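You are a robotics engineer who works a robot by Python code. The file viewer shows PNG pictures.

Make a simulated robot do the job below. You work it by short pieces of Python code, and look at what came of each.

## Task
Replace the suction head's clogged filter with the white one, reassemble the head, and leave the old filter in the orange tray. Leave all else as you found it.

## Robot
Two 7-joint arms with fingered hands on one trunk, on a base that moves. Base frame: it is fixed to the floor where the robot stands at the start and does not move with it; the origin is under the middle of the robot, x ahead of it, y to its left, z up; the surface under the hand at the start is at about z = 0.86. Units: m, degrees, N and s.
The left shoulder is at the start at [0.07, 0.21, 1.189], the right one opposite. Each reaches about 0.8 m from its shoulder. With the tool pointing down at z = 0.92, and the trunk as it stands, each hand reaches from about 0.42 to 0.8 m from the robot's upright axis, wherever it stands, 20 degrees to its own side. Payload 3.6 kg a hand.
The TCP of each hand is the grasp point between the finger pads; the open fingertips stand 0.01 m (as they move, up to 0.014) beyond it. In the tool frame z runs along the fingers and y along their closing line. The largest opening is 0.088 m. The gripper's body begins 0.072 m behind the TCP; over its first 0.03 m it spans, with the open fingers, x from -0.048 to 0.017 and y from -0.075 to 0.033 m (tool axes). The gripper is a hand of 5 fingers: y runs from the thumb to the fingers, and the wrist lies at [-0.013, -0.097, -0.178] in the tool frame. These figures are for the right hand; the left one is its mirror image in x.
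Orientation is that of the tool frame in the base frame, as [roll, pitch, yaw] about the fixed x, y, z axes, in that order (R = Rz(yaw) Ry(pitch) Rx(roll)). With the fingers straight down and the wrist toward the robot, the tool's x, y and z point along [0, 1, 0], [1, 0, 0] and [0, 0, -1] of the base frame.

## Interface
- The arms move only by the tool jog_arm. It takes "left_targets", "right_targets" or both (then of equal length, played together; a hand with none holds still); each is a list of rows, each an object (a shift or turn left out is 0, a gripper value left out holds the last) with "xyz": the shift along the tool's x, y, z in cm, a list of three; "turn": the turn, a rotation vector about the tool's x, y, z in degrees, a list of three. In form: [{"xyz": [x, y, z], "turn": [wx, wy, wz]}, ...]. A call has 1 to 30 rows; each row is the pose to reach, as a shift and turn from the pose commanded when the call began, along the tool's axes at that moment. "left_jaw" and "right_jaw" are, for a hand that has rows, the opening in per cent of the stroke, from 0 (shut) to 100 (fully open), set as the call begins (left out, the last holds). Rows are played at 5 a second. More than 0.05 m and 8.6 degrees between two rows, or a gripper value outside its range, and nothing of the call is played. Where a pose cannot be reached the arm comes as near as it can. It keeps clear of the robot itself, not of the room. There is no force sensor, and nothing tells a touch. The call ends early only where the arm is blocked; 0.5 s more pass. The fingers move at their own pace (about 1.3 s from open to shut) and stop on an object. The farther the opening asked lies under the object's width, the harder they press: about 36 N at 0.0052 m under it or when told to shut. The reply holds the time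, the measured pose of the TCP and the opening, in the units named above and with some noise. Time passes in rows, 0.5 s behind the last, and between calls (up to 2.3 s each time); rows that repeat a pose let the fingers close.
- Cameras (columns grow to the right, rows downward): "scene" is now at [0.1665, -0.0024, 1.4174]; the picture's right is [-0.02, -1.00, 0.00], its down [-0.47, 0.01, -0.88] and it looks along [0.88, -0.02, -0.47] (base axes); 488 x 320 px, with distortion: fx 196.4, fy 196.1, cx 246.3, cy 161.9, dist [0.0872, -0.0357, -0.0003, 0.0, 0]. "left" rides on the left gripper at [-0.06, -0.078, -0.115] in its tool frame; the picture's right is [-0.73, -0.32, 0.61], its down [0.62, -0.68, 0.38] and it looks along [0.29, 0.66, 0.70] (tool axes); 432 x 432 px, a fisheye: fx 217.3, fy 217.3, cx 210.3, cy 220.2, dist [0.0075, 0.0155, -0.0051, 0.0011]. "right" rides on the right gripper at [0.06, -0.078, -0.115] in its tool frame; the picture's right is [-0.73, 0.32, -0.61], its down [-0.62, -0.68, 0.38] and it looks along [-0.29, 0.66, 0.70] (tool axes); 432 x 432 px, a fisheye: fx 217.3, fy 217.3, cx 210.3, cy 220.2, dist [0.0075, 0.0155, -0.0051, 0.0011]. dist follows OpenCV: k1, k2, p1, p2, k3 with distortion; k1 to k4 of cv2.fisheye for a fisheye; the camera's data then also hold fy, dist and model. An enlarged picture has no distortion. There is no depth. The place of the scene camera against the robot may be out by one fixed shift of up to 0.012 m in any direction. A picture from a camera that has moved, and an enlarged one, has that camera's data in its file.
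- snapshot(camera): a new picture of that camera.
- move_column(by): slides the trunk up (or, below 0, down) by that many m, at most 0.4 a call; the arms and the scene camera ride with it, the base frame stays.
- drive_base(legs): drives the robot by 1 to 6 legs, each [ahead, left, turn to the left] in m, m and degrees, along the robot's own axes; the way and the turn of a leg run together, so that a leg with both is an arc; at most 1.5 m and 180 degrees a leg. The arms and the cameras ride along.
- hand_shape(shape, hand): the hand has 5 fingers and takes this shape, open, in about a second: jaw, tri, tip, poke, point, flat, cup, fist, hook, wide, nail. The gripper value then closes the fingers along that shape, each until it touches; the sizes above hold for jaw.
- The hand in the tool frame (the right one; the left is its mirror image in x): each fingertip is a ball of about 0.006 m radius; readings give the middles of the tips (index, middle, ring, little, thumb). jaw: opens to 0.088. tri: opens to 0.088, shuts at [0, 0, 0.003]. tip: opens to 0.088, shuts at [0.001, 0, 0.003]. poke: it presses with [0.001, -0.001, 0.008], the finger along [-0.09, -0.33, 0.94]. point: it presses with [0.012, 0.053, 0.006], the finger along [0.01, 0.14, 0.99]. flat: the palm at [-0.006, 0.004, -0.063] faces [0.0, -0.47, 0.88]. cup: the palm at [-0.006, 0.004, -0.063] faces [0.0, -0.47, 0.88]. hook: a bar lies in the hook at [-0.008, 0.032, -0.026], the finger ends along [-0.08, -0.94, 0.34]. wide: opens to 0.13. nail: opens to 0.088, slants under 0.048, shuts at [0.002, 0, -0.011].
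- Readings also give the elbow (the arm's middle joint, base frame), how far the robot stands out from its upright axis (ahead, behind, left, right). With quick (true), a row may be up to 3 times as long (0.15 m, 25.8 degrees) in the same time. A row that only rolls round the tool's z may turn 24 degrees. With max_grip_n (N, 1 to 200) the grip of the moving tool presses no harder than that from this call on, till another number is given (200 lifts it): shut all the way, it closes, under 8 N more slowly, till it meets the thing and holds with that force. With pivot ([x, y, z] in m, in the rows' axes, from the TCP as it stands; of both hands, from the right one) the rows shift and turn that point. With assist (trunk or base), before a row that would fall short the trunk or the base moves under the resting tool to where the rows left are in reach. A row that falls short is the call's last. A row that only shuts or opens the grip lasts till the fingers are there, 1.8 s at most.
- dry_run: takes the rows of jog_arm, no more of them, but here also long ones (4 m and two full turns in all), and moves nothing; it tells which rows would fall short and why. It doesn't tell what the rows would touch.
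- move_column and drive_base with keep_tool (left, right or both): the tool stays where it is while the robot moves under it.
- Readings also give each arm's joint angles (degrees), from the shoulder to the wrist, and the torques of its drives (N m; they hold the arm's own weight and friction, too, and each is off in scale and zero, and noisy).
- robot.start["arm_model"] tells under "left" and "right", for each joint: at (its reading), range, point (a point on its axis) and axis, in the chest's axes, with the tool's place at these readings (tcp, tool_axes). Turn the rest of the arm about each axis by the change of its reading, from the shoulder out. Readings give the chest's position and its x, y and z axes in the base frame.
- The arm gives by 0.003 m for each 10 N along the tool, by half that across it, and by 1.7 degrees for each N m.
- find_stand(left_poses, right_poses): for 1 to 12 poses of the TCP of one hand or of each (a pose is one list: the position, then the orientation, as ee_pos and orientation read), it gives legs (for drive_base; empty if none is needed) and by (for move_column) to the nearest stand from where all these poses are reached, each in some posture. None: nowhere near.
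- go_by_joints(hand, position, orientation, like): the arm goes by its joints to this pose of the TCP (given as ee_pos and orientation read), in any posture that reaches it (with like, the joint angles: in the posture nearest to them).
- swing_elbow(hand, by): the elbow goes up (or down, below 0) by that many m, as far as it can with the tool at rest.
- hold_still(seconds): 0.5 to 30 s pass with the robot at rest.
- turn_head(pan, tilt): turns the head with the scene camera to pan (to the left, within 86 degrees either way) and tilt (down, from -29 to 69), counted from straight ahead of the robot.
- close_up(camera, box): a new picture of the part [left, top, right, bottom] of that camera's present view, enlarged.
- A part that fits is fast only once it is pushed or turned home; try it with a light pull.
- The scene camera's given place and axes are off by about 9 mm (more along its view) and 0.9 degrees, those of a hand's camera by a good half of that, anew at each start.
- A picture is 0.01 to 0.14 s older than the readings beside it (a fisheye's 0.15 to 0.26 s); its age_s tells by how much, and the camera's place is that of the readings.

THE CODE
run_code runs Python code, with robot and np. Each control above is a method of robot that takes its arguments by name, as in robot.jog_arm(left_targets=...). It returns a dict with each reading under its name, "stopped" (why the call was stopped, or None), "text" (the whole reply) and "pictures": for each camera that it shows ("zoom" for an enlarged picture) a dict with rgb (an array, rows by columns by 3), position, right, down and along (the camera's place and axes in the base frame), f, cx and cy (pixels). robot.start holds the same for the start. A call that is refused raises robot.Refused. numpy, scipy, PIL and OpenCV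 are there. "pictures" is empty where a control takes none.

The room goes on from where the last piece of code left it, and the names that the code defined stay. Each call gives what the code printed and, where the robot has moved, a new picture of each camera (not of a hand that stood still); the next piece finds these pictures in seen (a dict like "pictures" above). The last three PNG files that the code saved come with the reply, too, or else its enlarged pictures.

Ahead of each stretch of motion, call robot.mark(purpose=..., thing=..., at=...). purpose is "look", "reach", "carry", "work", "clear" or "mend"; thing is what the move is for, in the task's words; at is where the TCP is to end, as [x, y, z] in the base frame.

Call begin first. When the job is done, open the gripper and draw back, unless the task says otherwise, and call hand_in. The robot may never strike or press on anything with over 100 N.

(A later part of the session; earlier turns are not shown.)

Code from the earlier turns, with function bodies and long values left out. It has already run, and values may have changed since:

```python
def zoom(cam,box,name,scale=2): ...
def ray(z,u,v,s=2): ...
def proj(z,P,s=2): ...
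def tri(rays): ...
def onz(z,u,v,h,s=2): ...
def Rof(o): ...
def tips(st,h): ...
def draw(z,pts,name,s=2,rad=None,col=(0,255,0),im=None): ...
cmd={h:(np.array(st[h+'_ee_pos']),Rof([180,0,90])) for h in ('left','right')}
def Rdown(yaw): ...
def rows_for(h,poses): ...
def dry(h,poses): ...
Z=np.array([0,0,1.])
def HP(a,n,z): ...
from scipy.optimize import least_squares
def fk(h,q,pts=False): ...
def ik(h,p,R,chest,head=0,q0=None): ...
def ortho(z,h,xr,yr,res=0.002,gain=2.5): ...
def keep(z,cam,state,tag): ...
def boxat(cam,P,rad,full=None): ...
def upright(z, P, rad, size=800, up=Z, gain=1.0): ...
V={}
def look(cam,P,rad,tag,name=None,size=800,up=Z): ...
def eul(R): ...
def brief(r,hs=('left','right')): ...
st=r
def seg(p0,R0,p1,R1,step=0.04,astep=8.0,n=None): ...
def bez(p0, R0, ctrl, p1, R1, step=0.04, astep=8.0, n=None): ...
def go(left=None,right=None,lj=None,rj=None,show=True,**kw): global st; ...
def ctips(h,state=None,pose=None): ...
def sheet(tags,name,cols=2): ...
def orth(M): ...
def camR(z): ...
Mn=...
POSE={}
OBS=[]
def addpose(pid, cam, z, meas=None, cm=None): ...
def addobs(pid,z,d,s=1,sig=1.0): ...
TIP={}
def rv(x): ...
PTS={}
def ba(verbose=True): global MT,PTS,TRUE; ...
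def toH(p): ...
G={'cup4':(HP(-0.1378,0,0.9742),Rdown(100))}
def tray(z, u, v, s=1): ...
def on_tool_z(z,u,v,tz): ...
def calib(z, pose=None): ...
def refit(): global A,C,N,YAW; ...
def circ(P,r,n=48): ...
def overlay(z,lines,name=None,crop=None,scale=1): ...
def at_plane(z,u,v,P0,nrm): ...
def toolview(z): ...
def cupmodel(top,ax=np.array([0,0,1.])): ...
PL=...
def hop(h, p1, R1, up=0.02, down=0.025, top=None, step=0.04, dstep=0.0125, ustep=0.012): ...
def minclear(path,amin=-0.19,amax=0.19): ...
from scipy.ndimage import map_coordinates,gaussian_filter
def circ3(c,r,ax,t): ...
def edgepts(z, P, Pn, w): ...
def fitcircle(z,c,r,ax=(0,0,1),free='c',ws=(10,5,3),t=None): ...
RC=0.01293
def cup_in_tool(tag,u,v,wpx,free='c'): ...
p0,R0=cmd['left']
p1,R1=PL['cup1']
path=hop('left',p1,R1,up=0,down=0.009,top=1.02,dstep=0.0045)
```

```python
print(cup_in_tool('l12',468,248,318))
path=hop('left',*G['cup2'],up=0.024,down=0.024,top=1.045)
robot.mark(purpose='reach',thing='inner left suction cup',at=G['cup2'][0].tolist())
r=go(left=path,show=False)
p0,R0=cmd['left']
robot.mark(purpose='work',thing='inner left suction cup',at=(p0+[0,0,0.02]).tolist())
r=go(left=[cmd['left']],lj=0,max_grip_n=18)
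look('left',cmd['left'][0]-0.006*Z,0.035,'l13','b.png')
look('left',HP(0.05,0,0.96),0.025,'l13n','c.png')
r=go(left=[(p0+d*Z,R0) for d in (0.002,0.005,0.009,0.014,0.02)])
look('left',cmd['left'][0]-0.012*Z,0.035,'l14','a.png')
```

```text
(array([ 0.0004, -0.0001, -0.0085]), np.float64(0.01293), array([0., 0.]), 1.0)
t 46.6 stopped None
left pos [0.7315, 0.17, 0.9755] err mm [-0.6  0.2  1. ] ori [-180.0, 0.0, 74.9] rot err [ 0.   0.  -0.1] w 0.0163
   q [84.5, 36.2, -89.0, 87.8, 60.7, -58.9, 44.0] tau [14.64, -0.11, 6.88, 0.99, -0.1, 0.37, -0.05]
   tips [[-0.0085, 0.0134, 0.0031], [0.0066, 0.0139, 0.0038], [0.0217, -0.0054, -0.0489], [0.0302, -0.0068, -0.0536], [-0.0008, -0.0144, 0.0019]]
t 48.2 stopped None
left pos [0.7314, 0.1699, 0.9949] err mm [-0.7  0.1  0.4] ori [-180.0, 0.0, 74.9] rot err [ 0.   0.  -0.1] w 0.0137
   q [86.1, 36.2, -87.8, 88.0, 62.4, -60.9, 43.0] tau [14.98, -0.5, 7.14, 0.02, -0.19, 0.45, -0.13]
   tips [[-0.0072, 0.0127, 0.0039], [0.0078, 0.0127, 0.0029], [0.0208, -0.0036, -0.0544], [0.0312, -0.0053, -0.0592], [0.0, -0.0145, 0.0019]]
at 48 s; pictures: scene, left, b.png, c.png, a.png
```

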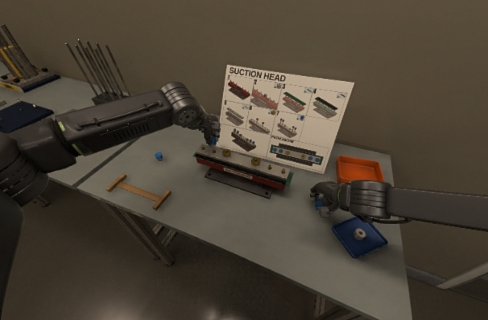

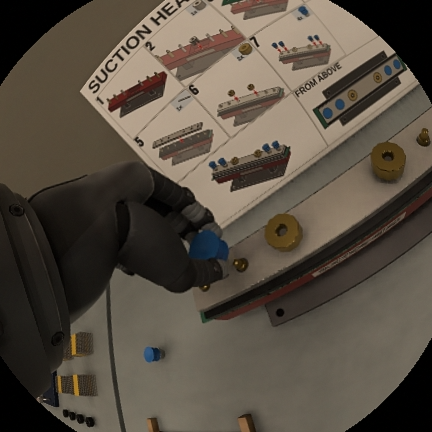

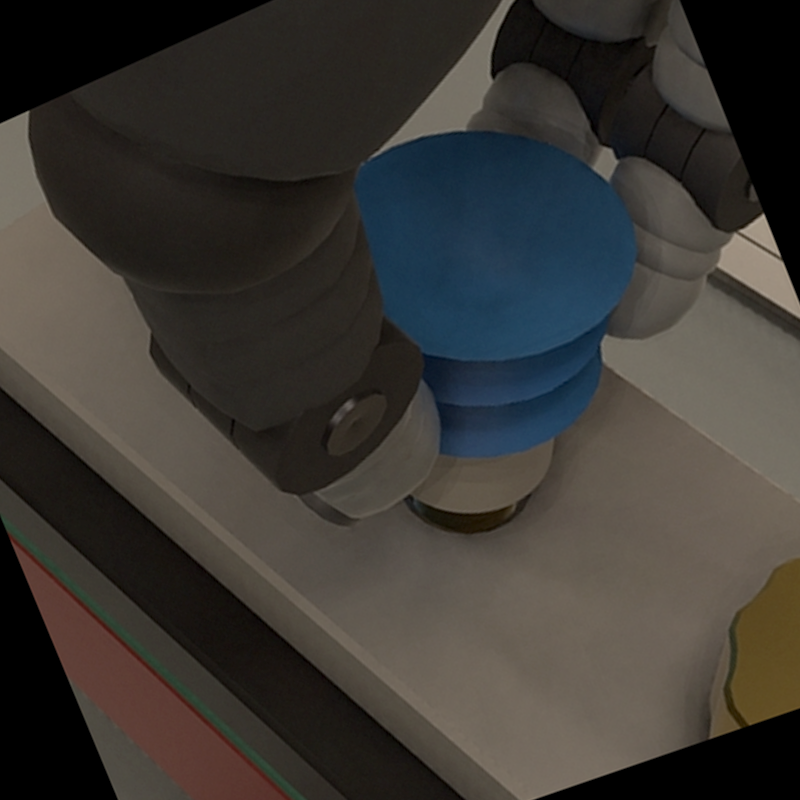

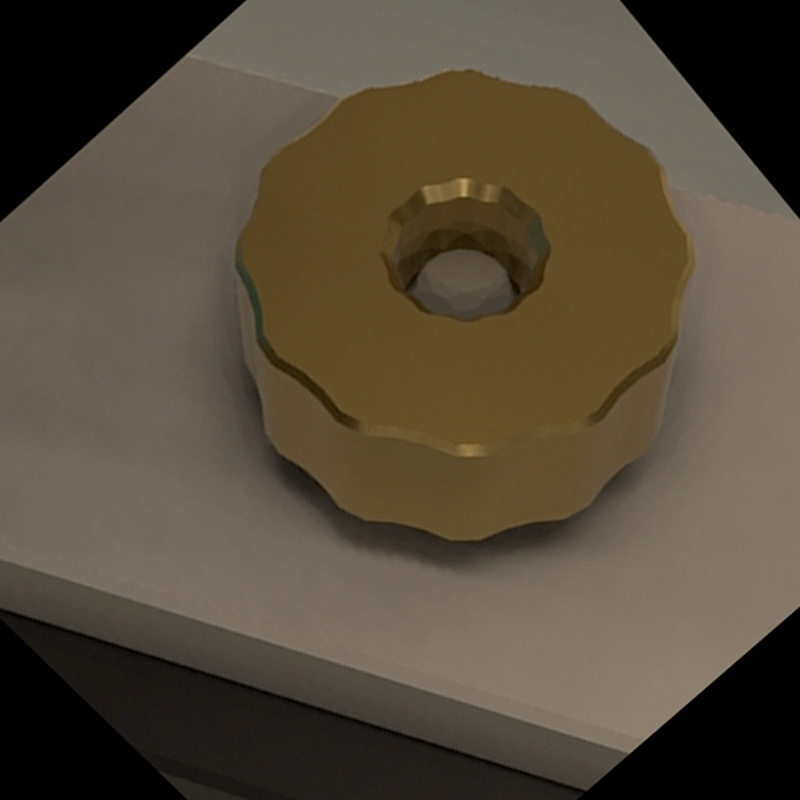

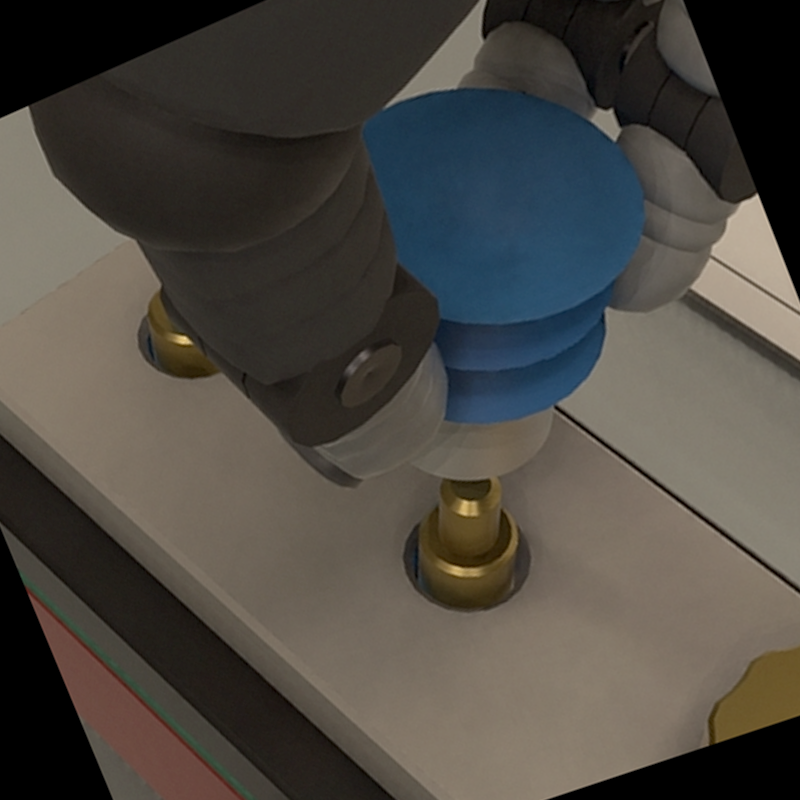

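```python
print(cup_in_tool('l14',486,206,316,'ct'))
look('left',HP(0.06,0.165,1.06),0.05,'card1','b.png')
p1,R1=PL['cup2']
robot.mark(purpose='carry',thing='inner left suction cup',at=p1.tolist())
path=hop('left',p1,R1,up=0,down=0.012,top=1.05,dstep=0.006)
print(np.round([toH(p) for p,R in path],3))
r=go(left=path,show=False)
robot.mark(purpose='clear',thing='inner left suction cup',at=(p1+[0,0,0.03]).tolist())
r=go(left=[cmd['left']],lj=52)
look('left',cmd['left'][0]-0.006*Z,0.035,'l15','a.png')
look('right',HP(-0.05,0,0.96),0.025,'r15n','c.png')
print(r['text'])
```

```text
(array([ 0.0016,  0.0021, -0.0057]), np.float64(0.01293), array([0.0299, 0.0005]), 0.8051948051948052)
[[ 0.103 -0.001  1.012]
 [ 0.127 -0.006  1.025]
 [ 0.159 -0.013  1.028]
 [ 0.193 -0.02   1.018]
 [ 0.224 -0.027  0.998]
 [ 0.247 -0.031  0.97 ]
 [ 0.259 -0.034  0.939]
 [ 0.264 -0.035  0.912]
 [ 0.265 -0.035  0.892]
 [ 0.265 -0.035  0.886]
 [ 0.265 -0.035  0.88 ]]
t 52.6 stopped None
left pos [0.7612, 0.3424, 0.8795] err mm [ 0.3  2.3 -0.5] ori [-180.0, 0.0, 74.9] rot err [ 0.   0.  -0.1] w 0.0454
   q [72.5, 46.0, -86.0, 68.0, 74.9, -40.8, 11.1] tau [14.43, 1.63, 6.29, 0.7, -0.07, 0.47, 0.0]
   tips [[-0.0077, 0.0278, 0.004], [0.0077, 0.0284, 0.0036], [0.0207, -0.0067, -0.0476], [0.0297, -0.0071, -0.0529], [0.0, -0.0299, 0.0018]]
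time: 52.6
left_ee_pos: [0.7612, 0.3424, 0.8795]
left_orientation: [-180.0, 0.0, 74.9]
left_width: 0.0454
left_shape: tri
left_fingertips: [[-0.0077, 0.0278, 0.004], [0.0077, 0.0284, 0.0036], [0.0207, -0.0067, -0.0476], [0.0297, -0.0071, -0.0529], [0.0, -0.0299, 0.0018]]
left_joint angles: [72.5, 46.0, -86.0, 68.0, 74.9, -40.8, 11.1]
left_joint torques: [14.43, 1.63, 6.29, 0.7, -0.07, 0.47, 0.0]
left_elbow: [0.3954, 0.4578, 1.1276]
right_ee_pos: [0.5775, -0.1532, 0.8799]
right_orientation: [-179.8, -0.1, 99.8]
right_width: 0.0394
right_shape: tri
right_fingertips: [[0.0069, 0.0247, 0.0027], [-0.0075, 0.0259, 0.003], [-0.0209, -0.0056, -0.0461], [-0.0314, -0.0062, -0.0521], [0.0004, -0.0275, 0.0033]]
right_joint angles: [85.6, 60.7, -112.7, 122.2, -145.1, 52.6, -105.4]
right_joint torques: [10.4, 0.26, 4.52, 0.06, -0.29, -0.06, -0.08]
right_elbow: [0.3434, -0.4147, 1.1719]
left joints allow a turn about the tool's z of: [40.0, -100.0]
trunk travel left (down, up): [-0.73, 0.21]
robot x, y, heading: [0.1018, 0.049, 0.1]
stands out: [0.718, 0.267, 0.474, 0.535]
chest position: [0.1045, 0.0494, 1.1951]
chest axes: [[1.0, 0.0, -0.003], [0.0, 1.0, 0.0], [0.003, 0.0, 1.0]]
head pan, tilt: [0.0, 44.9]
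at 53 s; pictures: scene, left, b.png, a.png, c.png
```

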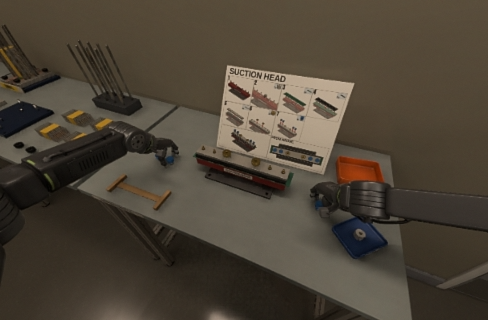

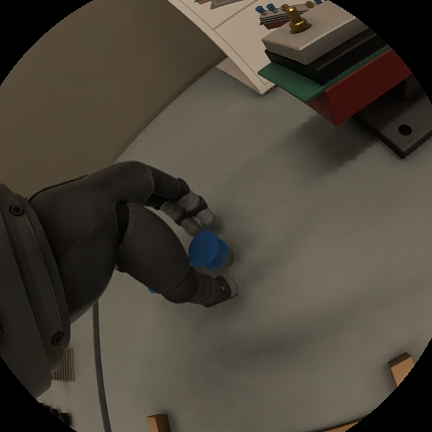

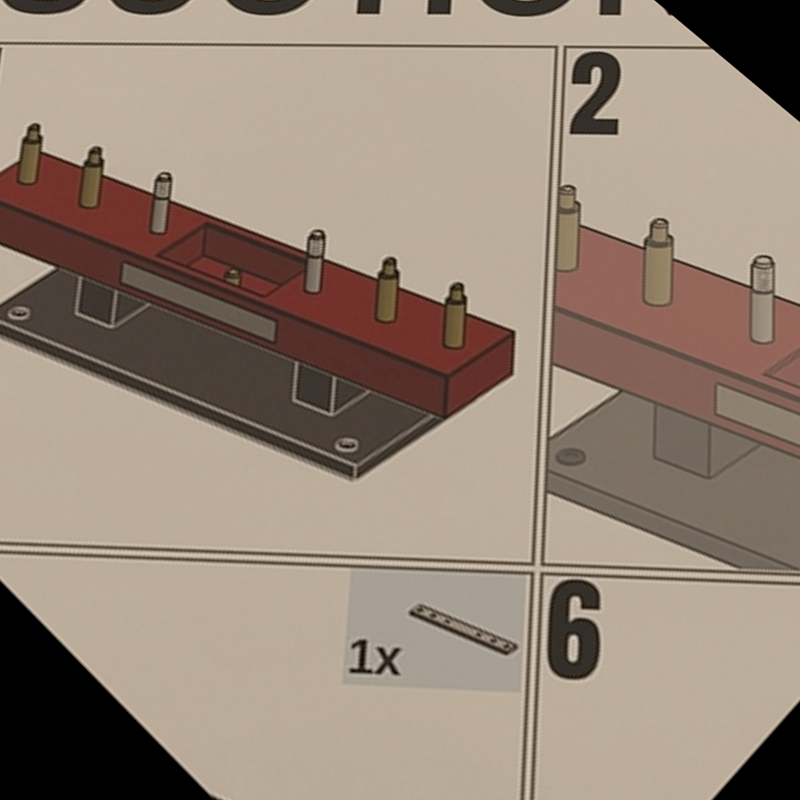

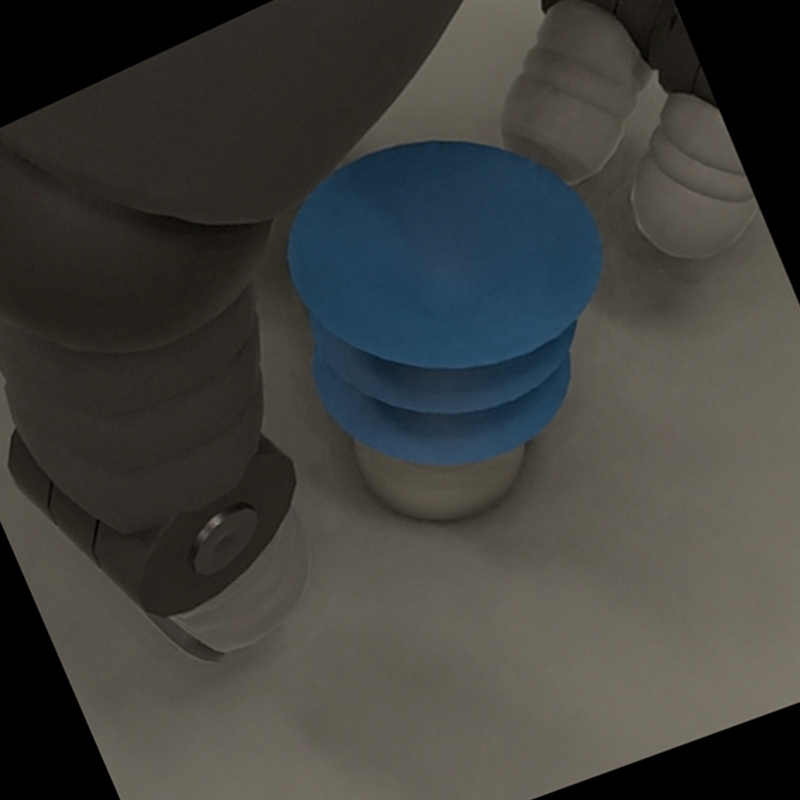

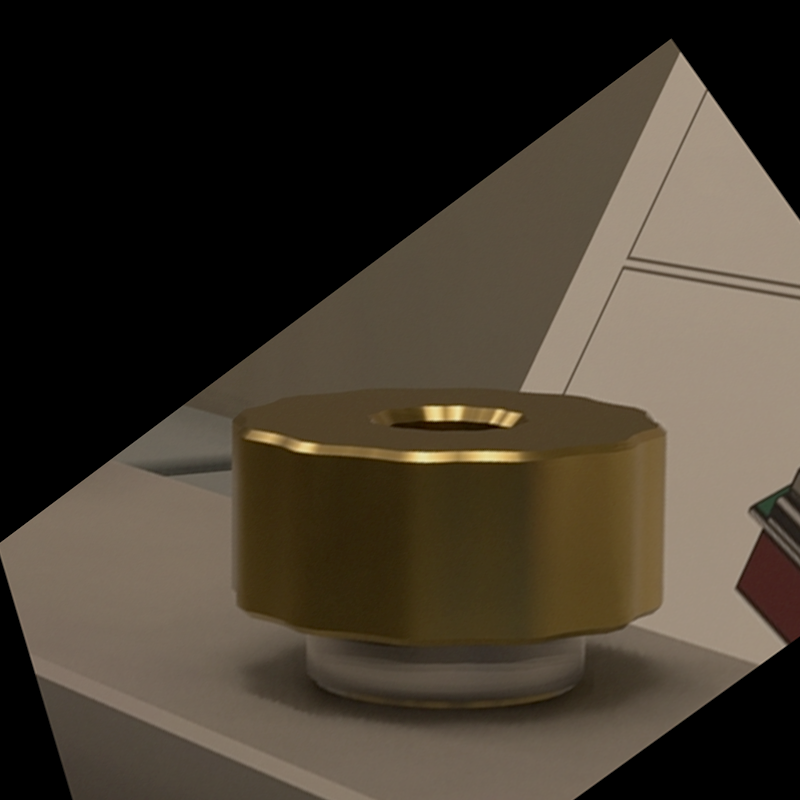

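```python
print(cup_in_tool('l15',445,254,314))
for h,a,yaws in (('left',0.05,[(75,60,50,40,30,20,10,0,-10,-20),(75,90,100,110,120,130,140,150,160,170)]),('left',-0.05,[(75,60,50,40,30,20,10,0,-10,-20),(75,90,100,110,120,130,140,150,160)]),('right',-0.05,[(100,90,80,70,60,50,40,30),(100,120,130,140,150,160,170,180)])):
    for ys in yaws:
        ps=[(HP(a,0,1.0),Rdown(ys[0]))]+[(HP(a,0,0.964),Rdown(y)) for y in ys]
        print(h,a,(None,)+ys,'\n   ',dry(h,ps).split('\n')[0][:330])
```

```text
(array([ 0.0009, -0.0001, -0.0083]), np.float64(0.01293), array([0., 0.]), 0.9666666666666667)
left 0.05 (None, 75, 60, 50, 40, 30, 20, 10, 0, -10, -20) 
    every row is in reach
left 0.05 (None, 75, 90, 100, 110, 120, 130, 140, 150, 160, 170) 
    every row is in reach
left -0.05 (None, 75, 60, 50, 40, 30, 20, 10, 0, -10, -20) 
    every row is in reach
left -0.05 (None, 75, 90, 100, 110, 120, 130, 140, 150, 160) 
    every row is in reach
right -0.05 (None, 100, 90, 80, 70, 60, 50, 40, 30) 
    every row is in reach
right -0.05 (None, 100, 120, 130, 140, 150, 160, 170, 180) 
    right hand would fall short: row 6, 7, 8, 9 (row 6: joint 7 at its end (1 is at the shoulder); short by 0.0 m and 7.0 degrees; another posture of the arm reaches the last pose; with assist the robot looks for a place from which the rows are in reach)
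at 53 s; pictures: scene
```

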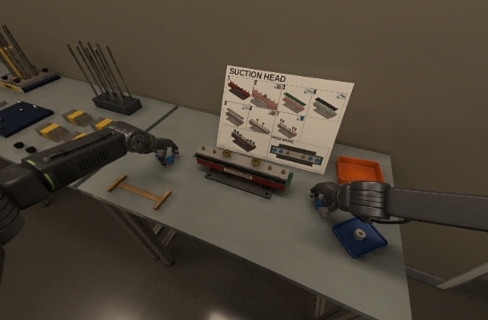

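```python
NZ=0.9645
p1=HP(0.05,0,NZ);R1=Rdown(0)
path=hop('left',p1,R1,up=0.024,down=0.02,top=1.035,dstep=0.01)
print(len(path),np.round([toH(p) for p,R in path],3))
print(dry('left',path).split('\n')[0])
robot.mark(purpose='reach',thing='left nut',at=p1.tolist())
r=go(left=path+[path[-1]]*2)
print(r['chest position'])
look('left',HP(0.05,0,0.96),0.035,'l16','a.png');look('right',HP(0.05,0,0.96),0.035,'r16','b.png');look('scene',HP(0.05,0,0.96),0.035,'s16','c.png')
```

```text
17 [[ 0.265 -0.035  0.892]
 [ 0.265 -0.035  0.904]
 [ 0.264 -0.035  0.918]
 [ 0.26  -0.034  0.935]
 [ 0.252 -0.033  0.955]
 [ 0.237 -0.03   0.974]
 [ 0.217 -0.027  0.99 ]
 [ 0.192 -0.023  1.002]
 [ 0.166 -0.019  1.01 ]
 [ 0.139 -0.015  1.015]
 [ 0.114 -0.01   1.016]
 [ 0.09  -0.006  1.013]
 [ 0.069 -0.003  1.007]
 [ 0.055 -0.001  0.997]
 [ 0.05  -0.     0.984]
 [ 0.05  -0.     0.974]
 [ 0.05  -0.     0.964]]
every row is in reach
t 56.5 stopped None
left pos [0.7141, 0.1274, 0.965] err mm [-1.4  0.3  0.5] ori [-179.9, 0.1, 0.0] rot err [ 0.1  0.1 -0. ] w 0.0455
   q [80.4, 22.8, -80.0, 55.1, 111.9, -71.7, -64.0] tau [15.89, 0.39, 5.49, 1.29, 0.3, 0.3, -0.03]
   tips [[-0.0084, 0.0288, 0.0034], [0.0077, 0.0284, 0.0036], [0.0207, -0.0067, -0.0476], [0.0307, -0.0074, -0.0518], [0.0, -0.0299, 0.0018]]
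[0.1048, 0.0479, 1.1944]
at 57 s; pictures: scene, left, a.png, b.png, c.png
```

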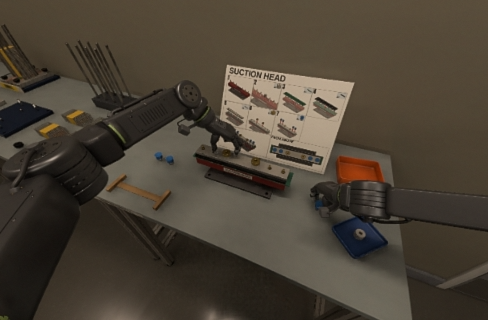

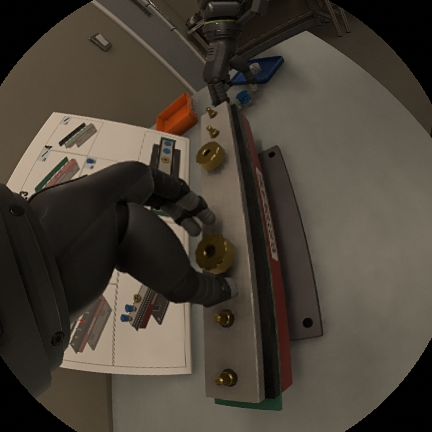

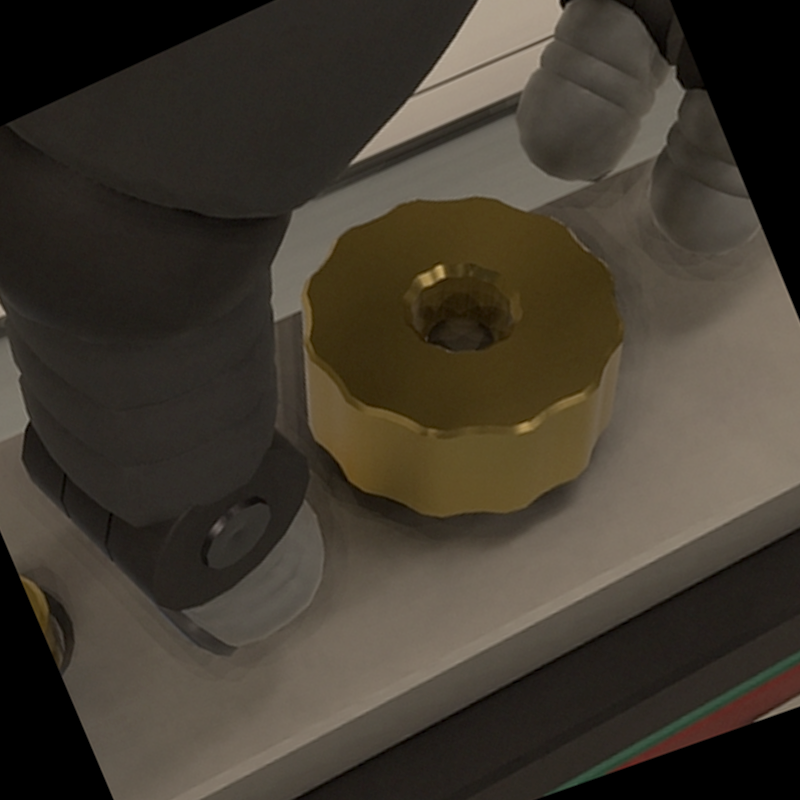

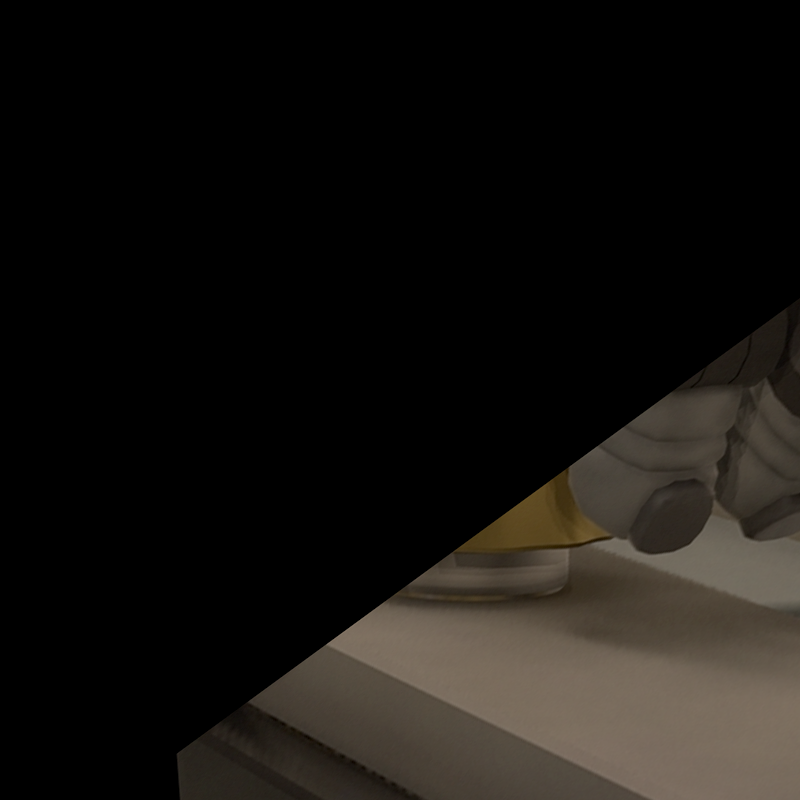

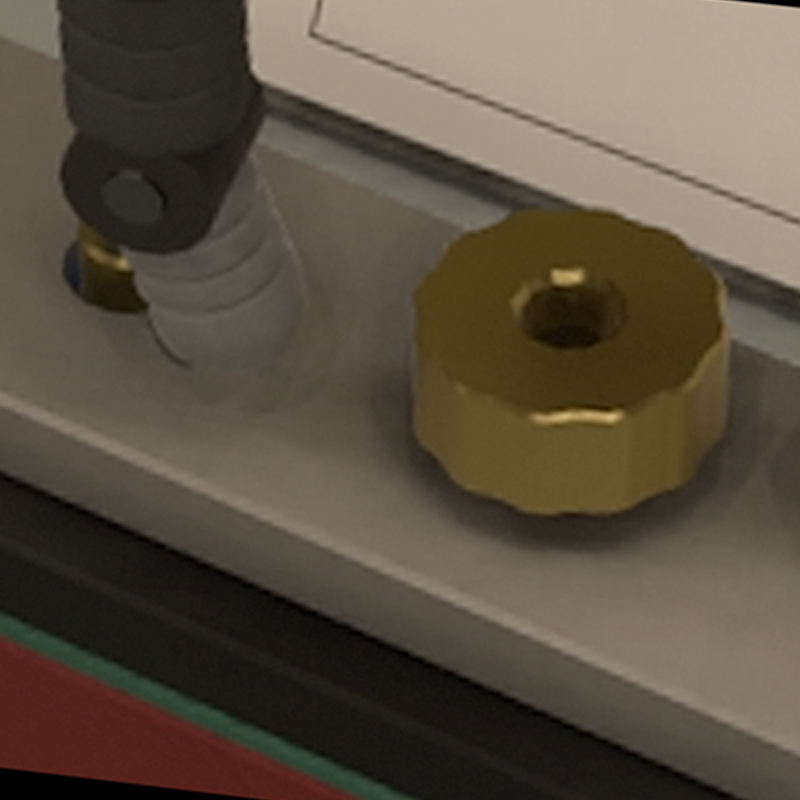

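```python
print(on_tool_z(V['l16'],463,307,-0.0028))
st16=st;cmd16=dict(cmd)
look('left',HP(0.13,-0.005,0.93),0.065,'l16L','a.png');look('left',HP(-0.1,-0.01,0.935),0.07,'l16R','b.png');look('right',HP(-0.125,-0.01,0.925),0.07,'r16R','c.png')
```

```text
[-0.0006 -0.0015 -0.0028]
at 57 s; pictures: a.png, b.png, c.png
```

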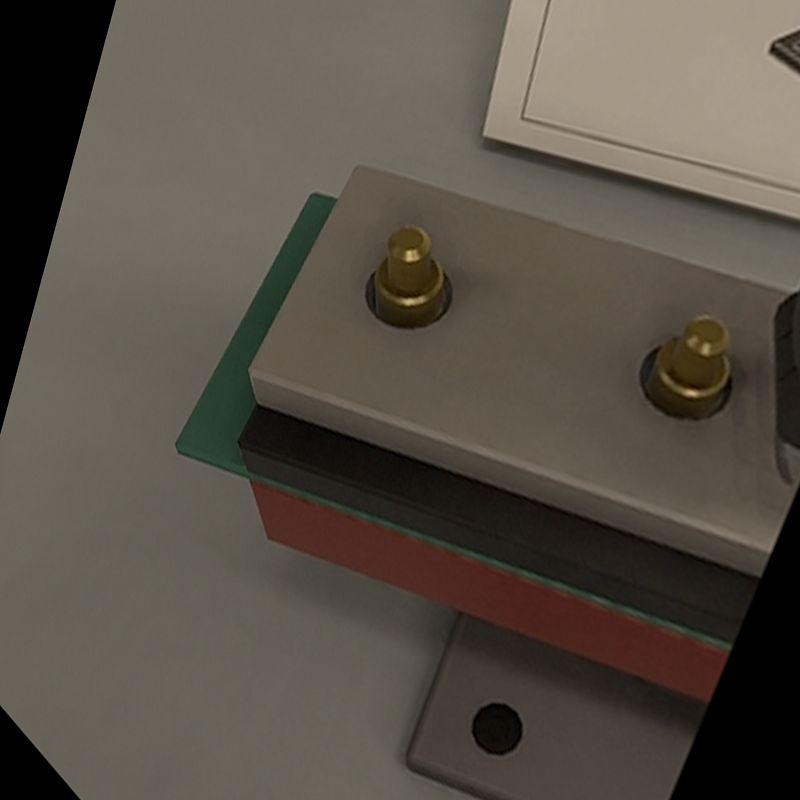

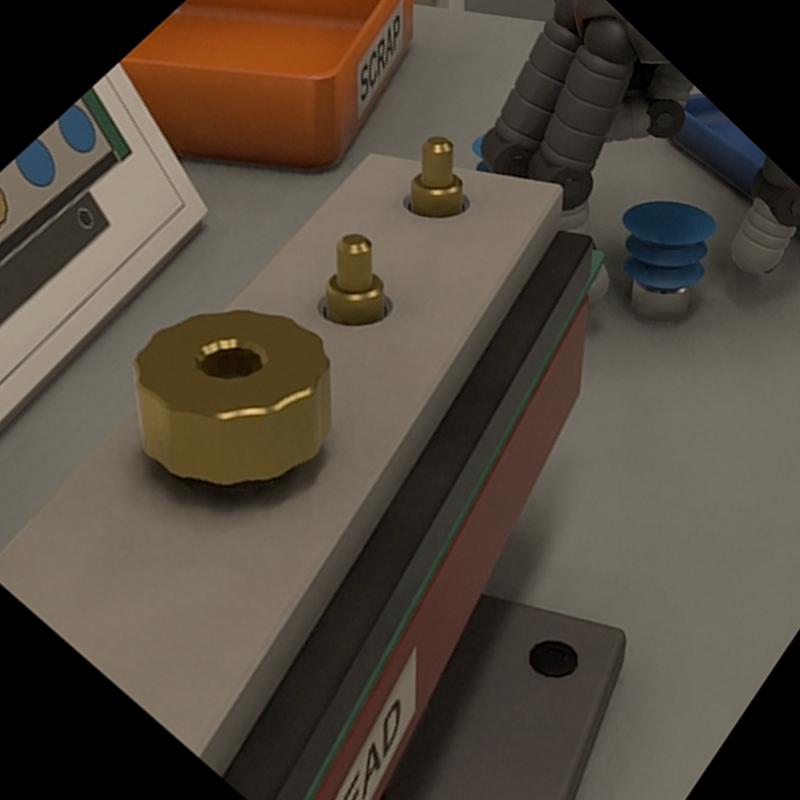

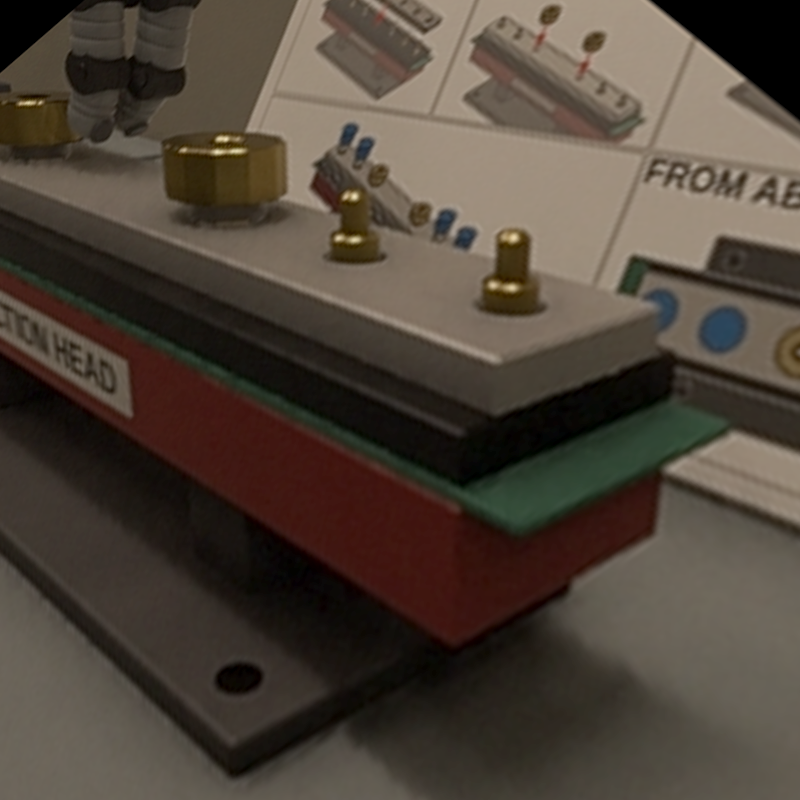

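```python
addpose('l16','left',V['l16L'],[st16],cmd16['left']);addpose('r16','right',V['r16R'],[st16],cmd16['right'])
addobs('l16',V['l16L'],dict(greyFL=(250,370),greenFL=(177,445),greenBL=(316,193),redFLbot=(268,541),baseholeL=(497,728),nip1=(409,238),nip2=(706,330)))
addobs('l16',V['l16R'],dict(nut2=(232,358),greyFR=(561,186),greenFR=(605,252),redFRbot=(580,393),baseholeR=(553,658),nip4=(437,143),nip3=(354,241)))
addobs('l16',V['l16'],dict(nut1=(463,307)))
addobs('r16',V['r16R'],dict(greyFR=(499,361),greenFR=(520,526),greenBR=(729,423),redFRbot=(455,647),baseholeR=(238,677),baseFRbot=(234,778),nip4=(512,231),nip3=(352,192)),sig=1.5)
OBS[:]=[o for o in OBS if o['pid']!='r3']; POSE.pop('r3'); TIP.pop('R3i');TIP.pop('R3m')
import inspect
LEVEL=[('cup1','cup4'),('cup2','cup3'),('nut1','nut2'),('greyFL','greyFR'),('greenFL','greenFR'),('greenFR','greenBR'),('greenFL','greenBL'),('redFLbot','redFRbot'),('baseholeL','baseholeR')]
def ba(verbose=True):
    global MT,PTS,TRUE
    names=sorted({o['name'] for o in OBS if o['name'] not in TIP}); names=[n for n in names if len({o['pid'] for o in OBS if o['name']==n})>1]
    ob=[o for o in OBS if o['name'] in names or o['name'] in TIP]
    pids=list(POSE)
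    def cams(x):
        M={};T={};Cm={}
        for i,c in enumerate(('left','right','scene')):
            d=x[6*i:6*i+6]
            M[c]=(Mn[c][0]+d[:3]*1e-3,Mn[c][1]@rv(d[3:]*1e-3)) if c!='scene' else (d[:3]*1e-3,rv(d[3:]*1e-3))
        for j,pid in enumerate(pids):
            P=POSE[pid];d=x[18+6*j:24+6*j];p=P['p']+d[:3]*1e-3;R=rv(d[3:]*1e-3)@P['R'];T[pid]=(p,R)
            m=M[P['cam']];Cm[pid]=(p+R@m[0],R@m[1])
        return M,T,Cm
    n0=18+6*len(pids);x0=np.zeros(n0+3*len(names));M,T,Cm=cams(x0)
    for i,n in enumerate(names):
        x0[n0+3*i:n0+3*i+3]=1000*tri([(Cm[o['pid']][0],Cm[o['pid']][1]@o['d']) for o in ob if o['name']==n])[0]
    idx={n:i for i,n in enumerate(names)}
    def f(x,det=False):
        M,T,Cm=cams(x);res=[]
        for o in ob:
            n=o['name']
            if n in TIP: t=T[TIP[n][0]];X=t[0]+t[1]@TIP[n][1]
            else: X=x[n0+3*idx[n]:n0+3*idx[n]+3]*1e-3
            c,R=Cm[o['pid']];v=X-c;D=np.linalg.norm(v)
            if n.startswith('cup'):
                hv=np.array([v[0],v[1],0]);X=X-hv*(0.0127/D)**2;v=X-c
            e=R.T@v; e=(e-o['d']*(e@o['d']))*1000
            res.append(e if det else e/(0.3*o['sig']*(2 if n in TIP else 1)))
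        if det: return res
        pri=[x[0:3]/5,x[3:6]/8,x[6:9]/5,x[9:12]/8,x[12:15]/7,x[15:18]/12]
        pri.append(np.array([(x[n0+3*idx[a]+2]-x[n0+3*idx[b]+2])/0.3 for a,b in LEVEL if a in idx and b in idx]))
        for j,pid in enumerate(pids):
            d=x[18+6*j:24+6*j];P=POSE[pid]
            sp=(2.5 if pid=='s0' else 1.0) if P['cam']=='scene' else 0.95/np.sqrt(P['n'])
            pri+=[d[:3]/sp,d[3:]/(2.0 if P['cam']=='scene' else 1.3)]
        return np.concatenate(res+pri)
    s=least_squares(f,x0,loss='soft_l1',f_scale=1.5,max_nfev=30)
    MT,TRUE,Cm=cams(s.x)
    cov=np.linalg.inv(s.jac.T@s.jac);sd=np.sqrt(np.diag(cov))
    PTS={n:s.x[n0+3*i:n0+3*i+3]*1e-3 for n,i in idx.items()}
    if verbose:
        print('mounts',np.round(s.x[:18].reshape(3,6),1),'\nsd',np.round(sd[:18].reshape(3,6),1))
        for j,pid in enumerate(pids): print(pid,np.round(s.x[18+6*j:24+6*j],1))
        print('large:',[(o['pid'],o['name'],round(float(np.linalg.norm(e)),1)) for o,e in zip(ob,f(s.x,True)) if np.linalg.norm(e)>0.6*o['sig']])
ba();refit()
for k,p in PTS.items(): print(k,toH(p))
print('nut1 in tool',TRUE['l16'][1].T@(PTS['nut1']-TRUE['l16'][0]),'bias',TRUE['l16'][0]-cmd['left'][0],TRUE['r16'][0]-cmd['right'][0],'nut-cmd',PTS['nut1']-cmd['left'][0])
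for a in (('l10',468,245.5,318),('l13',478,246,316),('l14',486,206,316),('r6',358,334,298),('r4',362,366,256)): print(a[0],cup_in_tool(*a)[0])
```

```text
mounts [[  2.5  -5.2   0.8  -9.7  -0.2  -8. ]
 [  0.8  -7.5  -8.2  -1.1   6.8  -6.8]
 [ -5.8  -5.7  -2.1 -16.  -12.  -10.3]] 
sd [[0.6 0.5 0.6 2.  1.6 1.6]
 [0.6 0.7 0.7 1.9 2.4 1.5]
 [2.3 2.3 1.3 3.9 3.6 2. ]]
l0 [-0.3  0.8 -0.3 -0.5  0.5  1.2]
r0 [ 0.   0.  -0.1  0.4  0.4 -0.2]
s0 [ 0.3  0.3 -1.2 -0.3  0.5 -0.4]
l1 [ 0.1 -0.6 -0.2  0.  -0.1 -0.4]
r1 [-0.2  0.  -0.1 -0.6 -0.1  0.1]
s1 [ 0.  -0.1  0.2 -0.2  0.3  0.5]
l2 [ 0.2  0.3 -0.5  0.5 -0.1 -0.4]
r2 [-0.6  0.6 -0.5 -0.2  0.1 -0.1]
s2 [ 0.1  0.1  0.1  0.6 -0.5  0.1]
r4 [ 1.3 -0.5  0.8  0.2 -0.5  0.1]
l16 [-0.5  0.   0.7 -0.1  0.2 -0.3]
r16 [-0.1 -0.   0.1  0.   0.   0. ]
large: [('l0', 'nut1', 1.5), ('r0', 'cup4', 1.7), ('l0', 'greyFL', 2.1), ('r0', 'greyFR', 2.1), ('r0', 'greenFR', 2.7), ('r0', 'redFRbot', 1.6), ('r2', 'L2m', 0.8), ('r2', 'R2i', 0.7), ('r4', 'L2t', 1.2)]
[0.6974 0.0802 0.    ] [0.3654 0.9308 0.    ] 68.5659714815894
baseFRbot [-0.119  -0.0489  0.8614]
baseholeL [ 0.1051 -0.0382  0.871 ]
baseholeR [-0.1047 -0.0379  0.8709]
cup1 [ 0.138  -0.      0.9822]
cup2 [ 0.0959 -0.0001  0.9821]
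cup3 [-0.096  -0.      0.9821]
cup4 [-0.1379 -0.0001  0.9822]
filter [-0.3731 -0.0685  0.8806]
greenBL [0.1671 0.0276 0.9284]
greenBR [-0.1667  0.0275  0.9286]
greenFL [ 0.1672 -0.0277  0.9284]
greenFR [-0.1669 -0.0276  0.9286]
greyFL [ 0.1545 -0.0207  0.9484]
greyFR [-0.1547 -0.0204  0.9484]
nip3 [-0.0956  0.      0.9619]
nip4 [-0.1374  0.0002  0.9618]
nut1 [0.05   0.0001 0.9663]
nut2 [-0.0501  0.0001  0.9662]
redFLbot [ 0.1544 -0.0281  0.901 ]
redFRbot [-0.1545 -0.0274  0.9008]
nut1 in tool [ 0.001   0.0005 -0.0005] bias [-0.0007  0.0001  0.0013] [-0.0012  0.0002  0.0002] nut-cmd [ 0.0003 -0.0004  0.0018]
l10 [ 0.0007 -0.0013 -0.0092]
l13 [ 0.0004  0.0008 -0.0077]
l14 [ 0.0008  0.0005 -0.0078]
r6 [-0.     -0.0001 -0.0082]
r4 [ 0.0003  0.     -0.0078]
at 57 s; pictures: none, as the robot has not moved
```

```python
def turn(h,yaw0,yaw1,dz=0,astep=15,xy=None):
    p0,R0=cmd[h];n=int(np.ceil(abs(yaw1-yaw0)/astep))
    p1=p0+dz*Z if xy is None else np.array([xy[0],xy[1],p0[2]+dz])
    return [(p0+(p1-p0)*s,Rdown(yaw0+(yaw1-yaw0)*s)) for s in np.arange(1,n+1)/n]
look('scene',HP(0.05,0,0.96),0.03,'s17')
p1=HP(0.05,0,0.9632)+[0.0005,0,0]
robot.mark(purpose='work',thing='left nut',at=p1.tolist())
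r=go(left=[(p1,Rdown(0))]*5,lj=0,max_grip_n=36)
look('left',HP(0.05,0,0.96),0.035,'l17','a.png')
path=turn('left',0,150,dz=0.0005,astep=12.5)
print(dry('left',path).split('\n')[0])
r=go(left=path+[path[-1]])
print(r['chest position'],r['left_elbow'])
look('left',HP(0.05,0,0.96),0.035,'l18','b.png');look('right',HP(0.05,0,0.955),0.035,'r18','c.png')
```

```text
t 58.1 stopped None
left pos [0.7153, 0.1267, 0.9628] err mm [-0.9 -0.  -0.4] ori [-179.9, 0.1, 0.0] rot err [ 0.1  0.1 -0. ] w 0.0179
   q [80.2, 22.6, -80.0, 54.9, 111.8, -71.5, -64.1] tau [17.29, 0.91, 6.31, 0.29, 0.25, 0.55, -0.12]
   tips [[-0.0061, 0.0138, 0.0038], [0.0081, 0.0137, 0.0026], [0.0206, -0.0061, -0.0492], [0.0307, -0.0073, -0.054], [0.0, -0.0163, 0.0017]]
every row is in reach
t 61.2 stopped None
left pos [0.7176, 0.1259, 0.9644] err mm [ 1.4 -0.8  0.7] ori [179.8, 0.1, 150.3] rot err [ 0.1 -0.2  0.3] w 0.0114
   q [105.8, 2.1, -128.2, 68.0, 87.4, -81.8, 123.9] tau [14.86, 1.44, 2.58, -2.1, -0.02, -1.65, -0.19]
   tips [[-0.0089, 0.0116, 0.0043], [0.0098, 0.014, 0.004], [0.021, -0.0041, -0.0554], [0.0306, -0.0049, -0.0582], [-0.0013, -0.0159, 0.0018]]
[0.1053, 0.0472, 1.1933] [0.4715, 0.2505, 1.2588]
at 61 s; pictures: scene, left, a.png, b.png, c.png
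```

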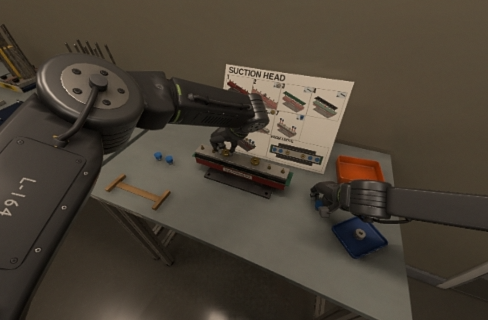

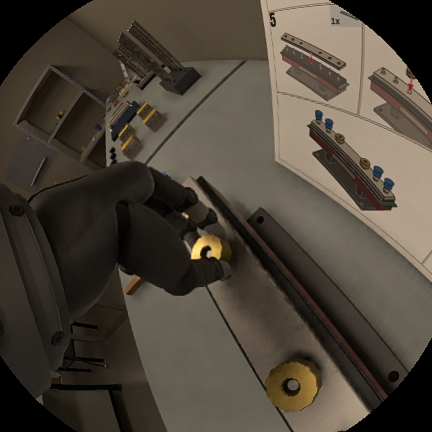

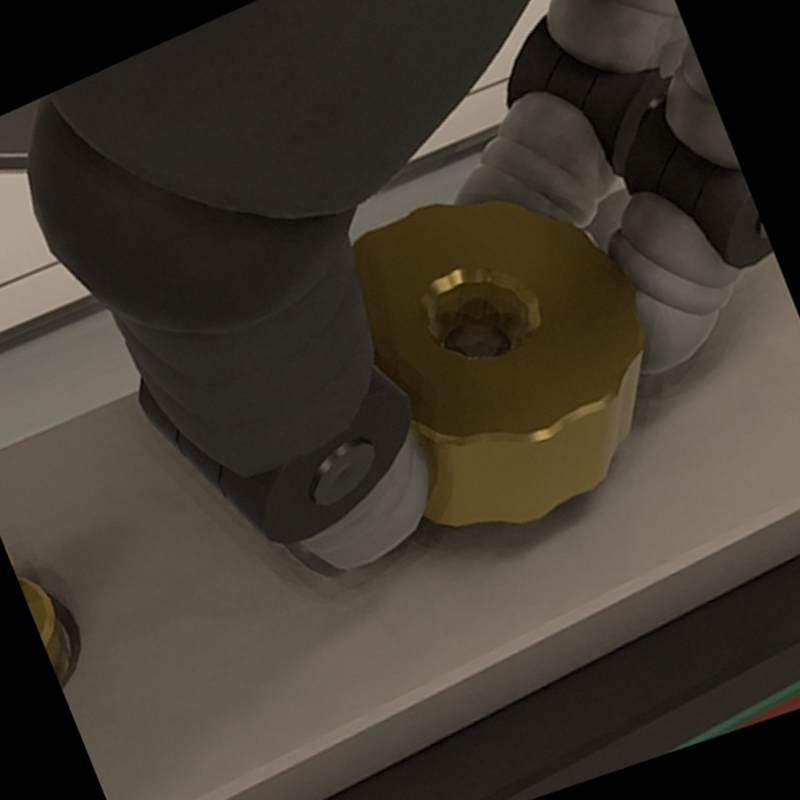

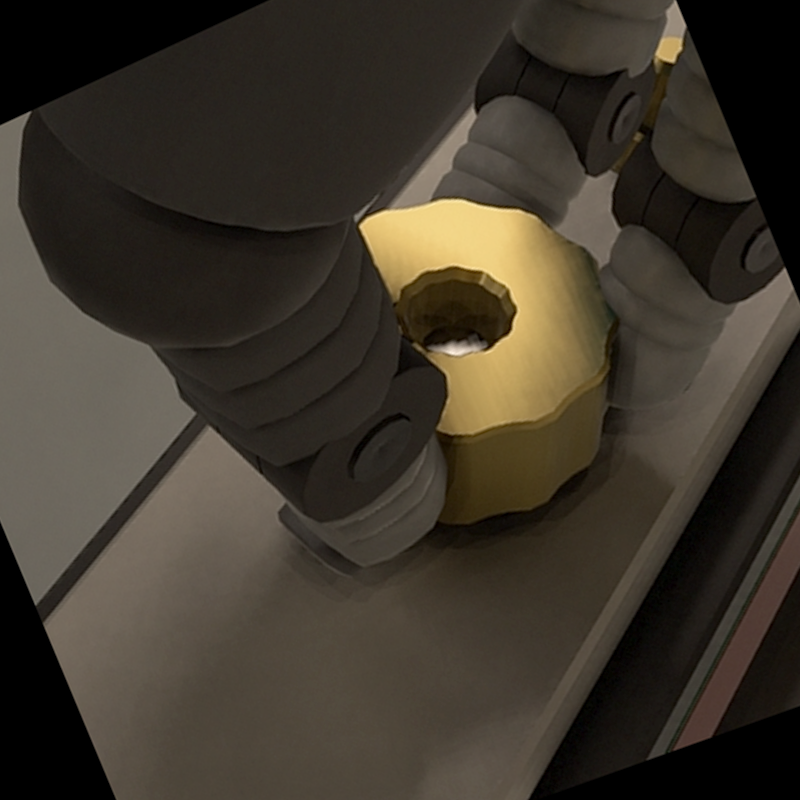

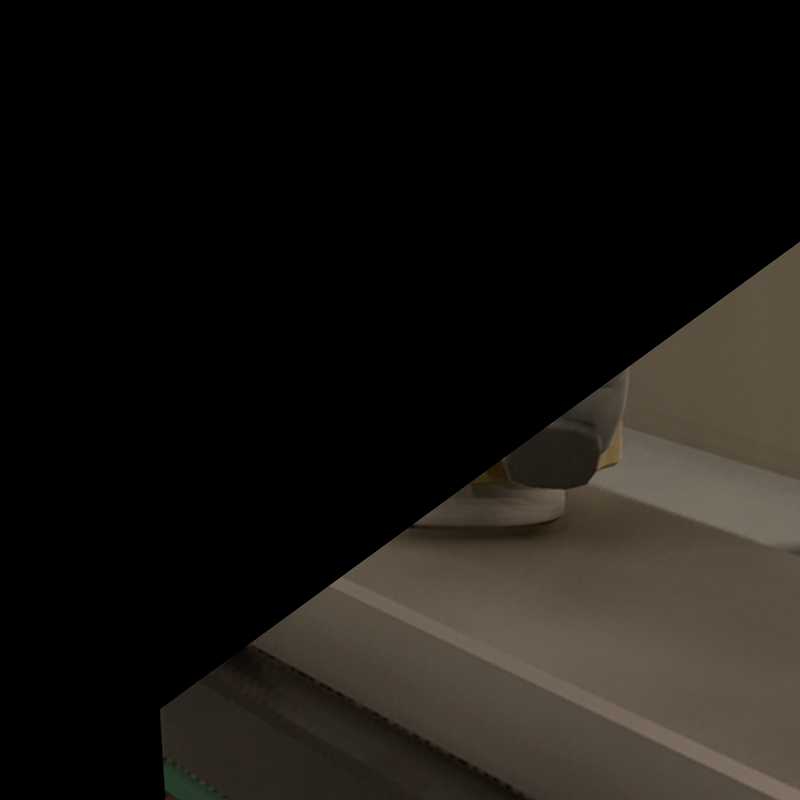

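```python
def back(h,yaw0,yaw1,dz=0,j=46,rep=0,xy=None):
    path=[cmd[h]]*2+turn(h,yaw0,yaw1,dz=dz,astep=22,xy=xy); path+= [path[-1]]*rep
    return go(**{h:path,h[0]+'j':j})
path=turn('left',150,-12,astep=22);print(dry('left',path).split('\n')[0])
r=back('left',150,-12,dz=0.0005,rep=2)
look('left',HP(0.05,0,0.96),0.035,'l19','a.png');look('scene',HP(0.05,0,0.96),0.03,'s19','b.png');look('right',HP(0.05,0,0.955),0.035,'r19','c.png')
```

```text
every row is in reach
t 65.0 stopped None
left pos [0.7159, 0.1268, 0.9647] err mm [-0.3  0.1  0.5] ori [179.9, 0.0, -12.1] rot err [-0.1  0.  -0.1] w 0.0406
   q [85.4, 16.8, -91.3, 42.8, 125.7, -77.6, -81.9] tau [17.31, -0.86, 4.73, -0.27, 0.35, 0.03, 0.0]
   tips [[-0.0077, 0.0253, 0.0028], [0.0083, 0.0253, 0.0029], [0.0208, -0.0063, -0.0463], [0.031, -0.0068, -0.0524], [-0.0002, -0.0263, 0.0021]]
at 65 s; pictures: scene, left, a.png, b.png, c.png
```

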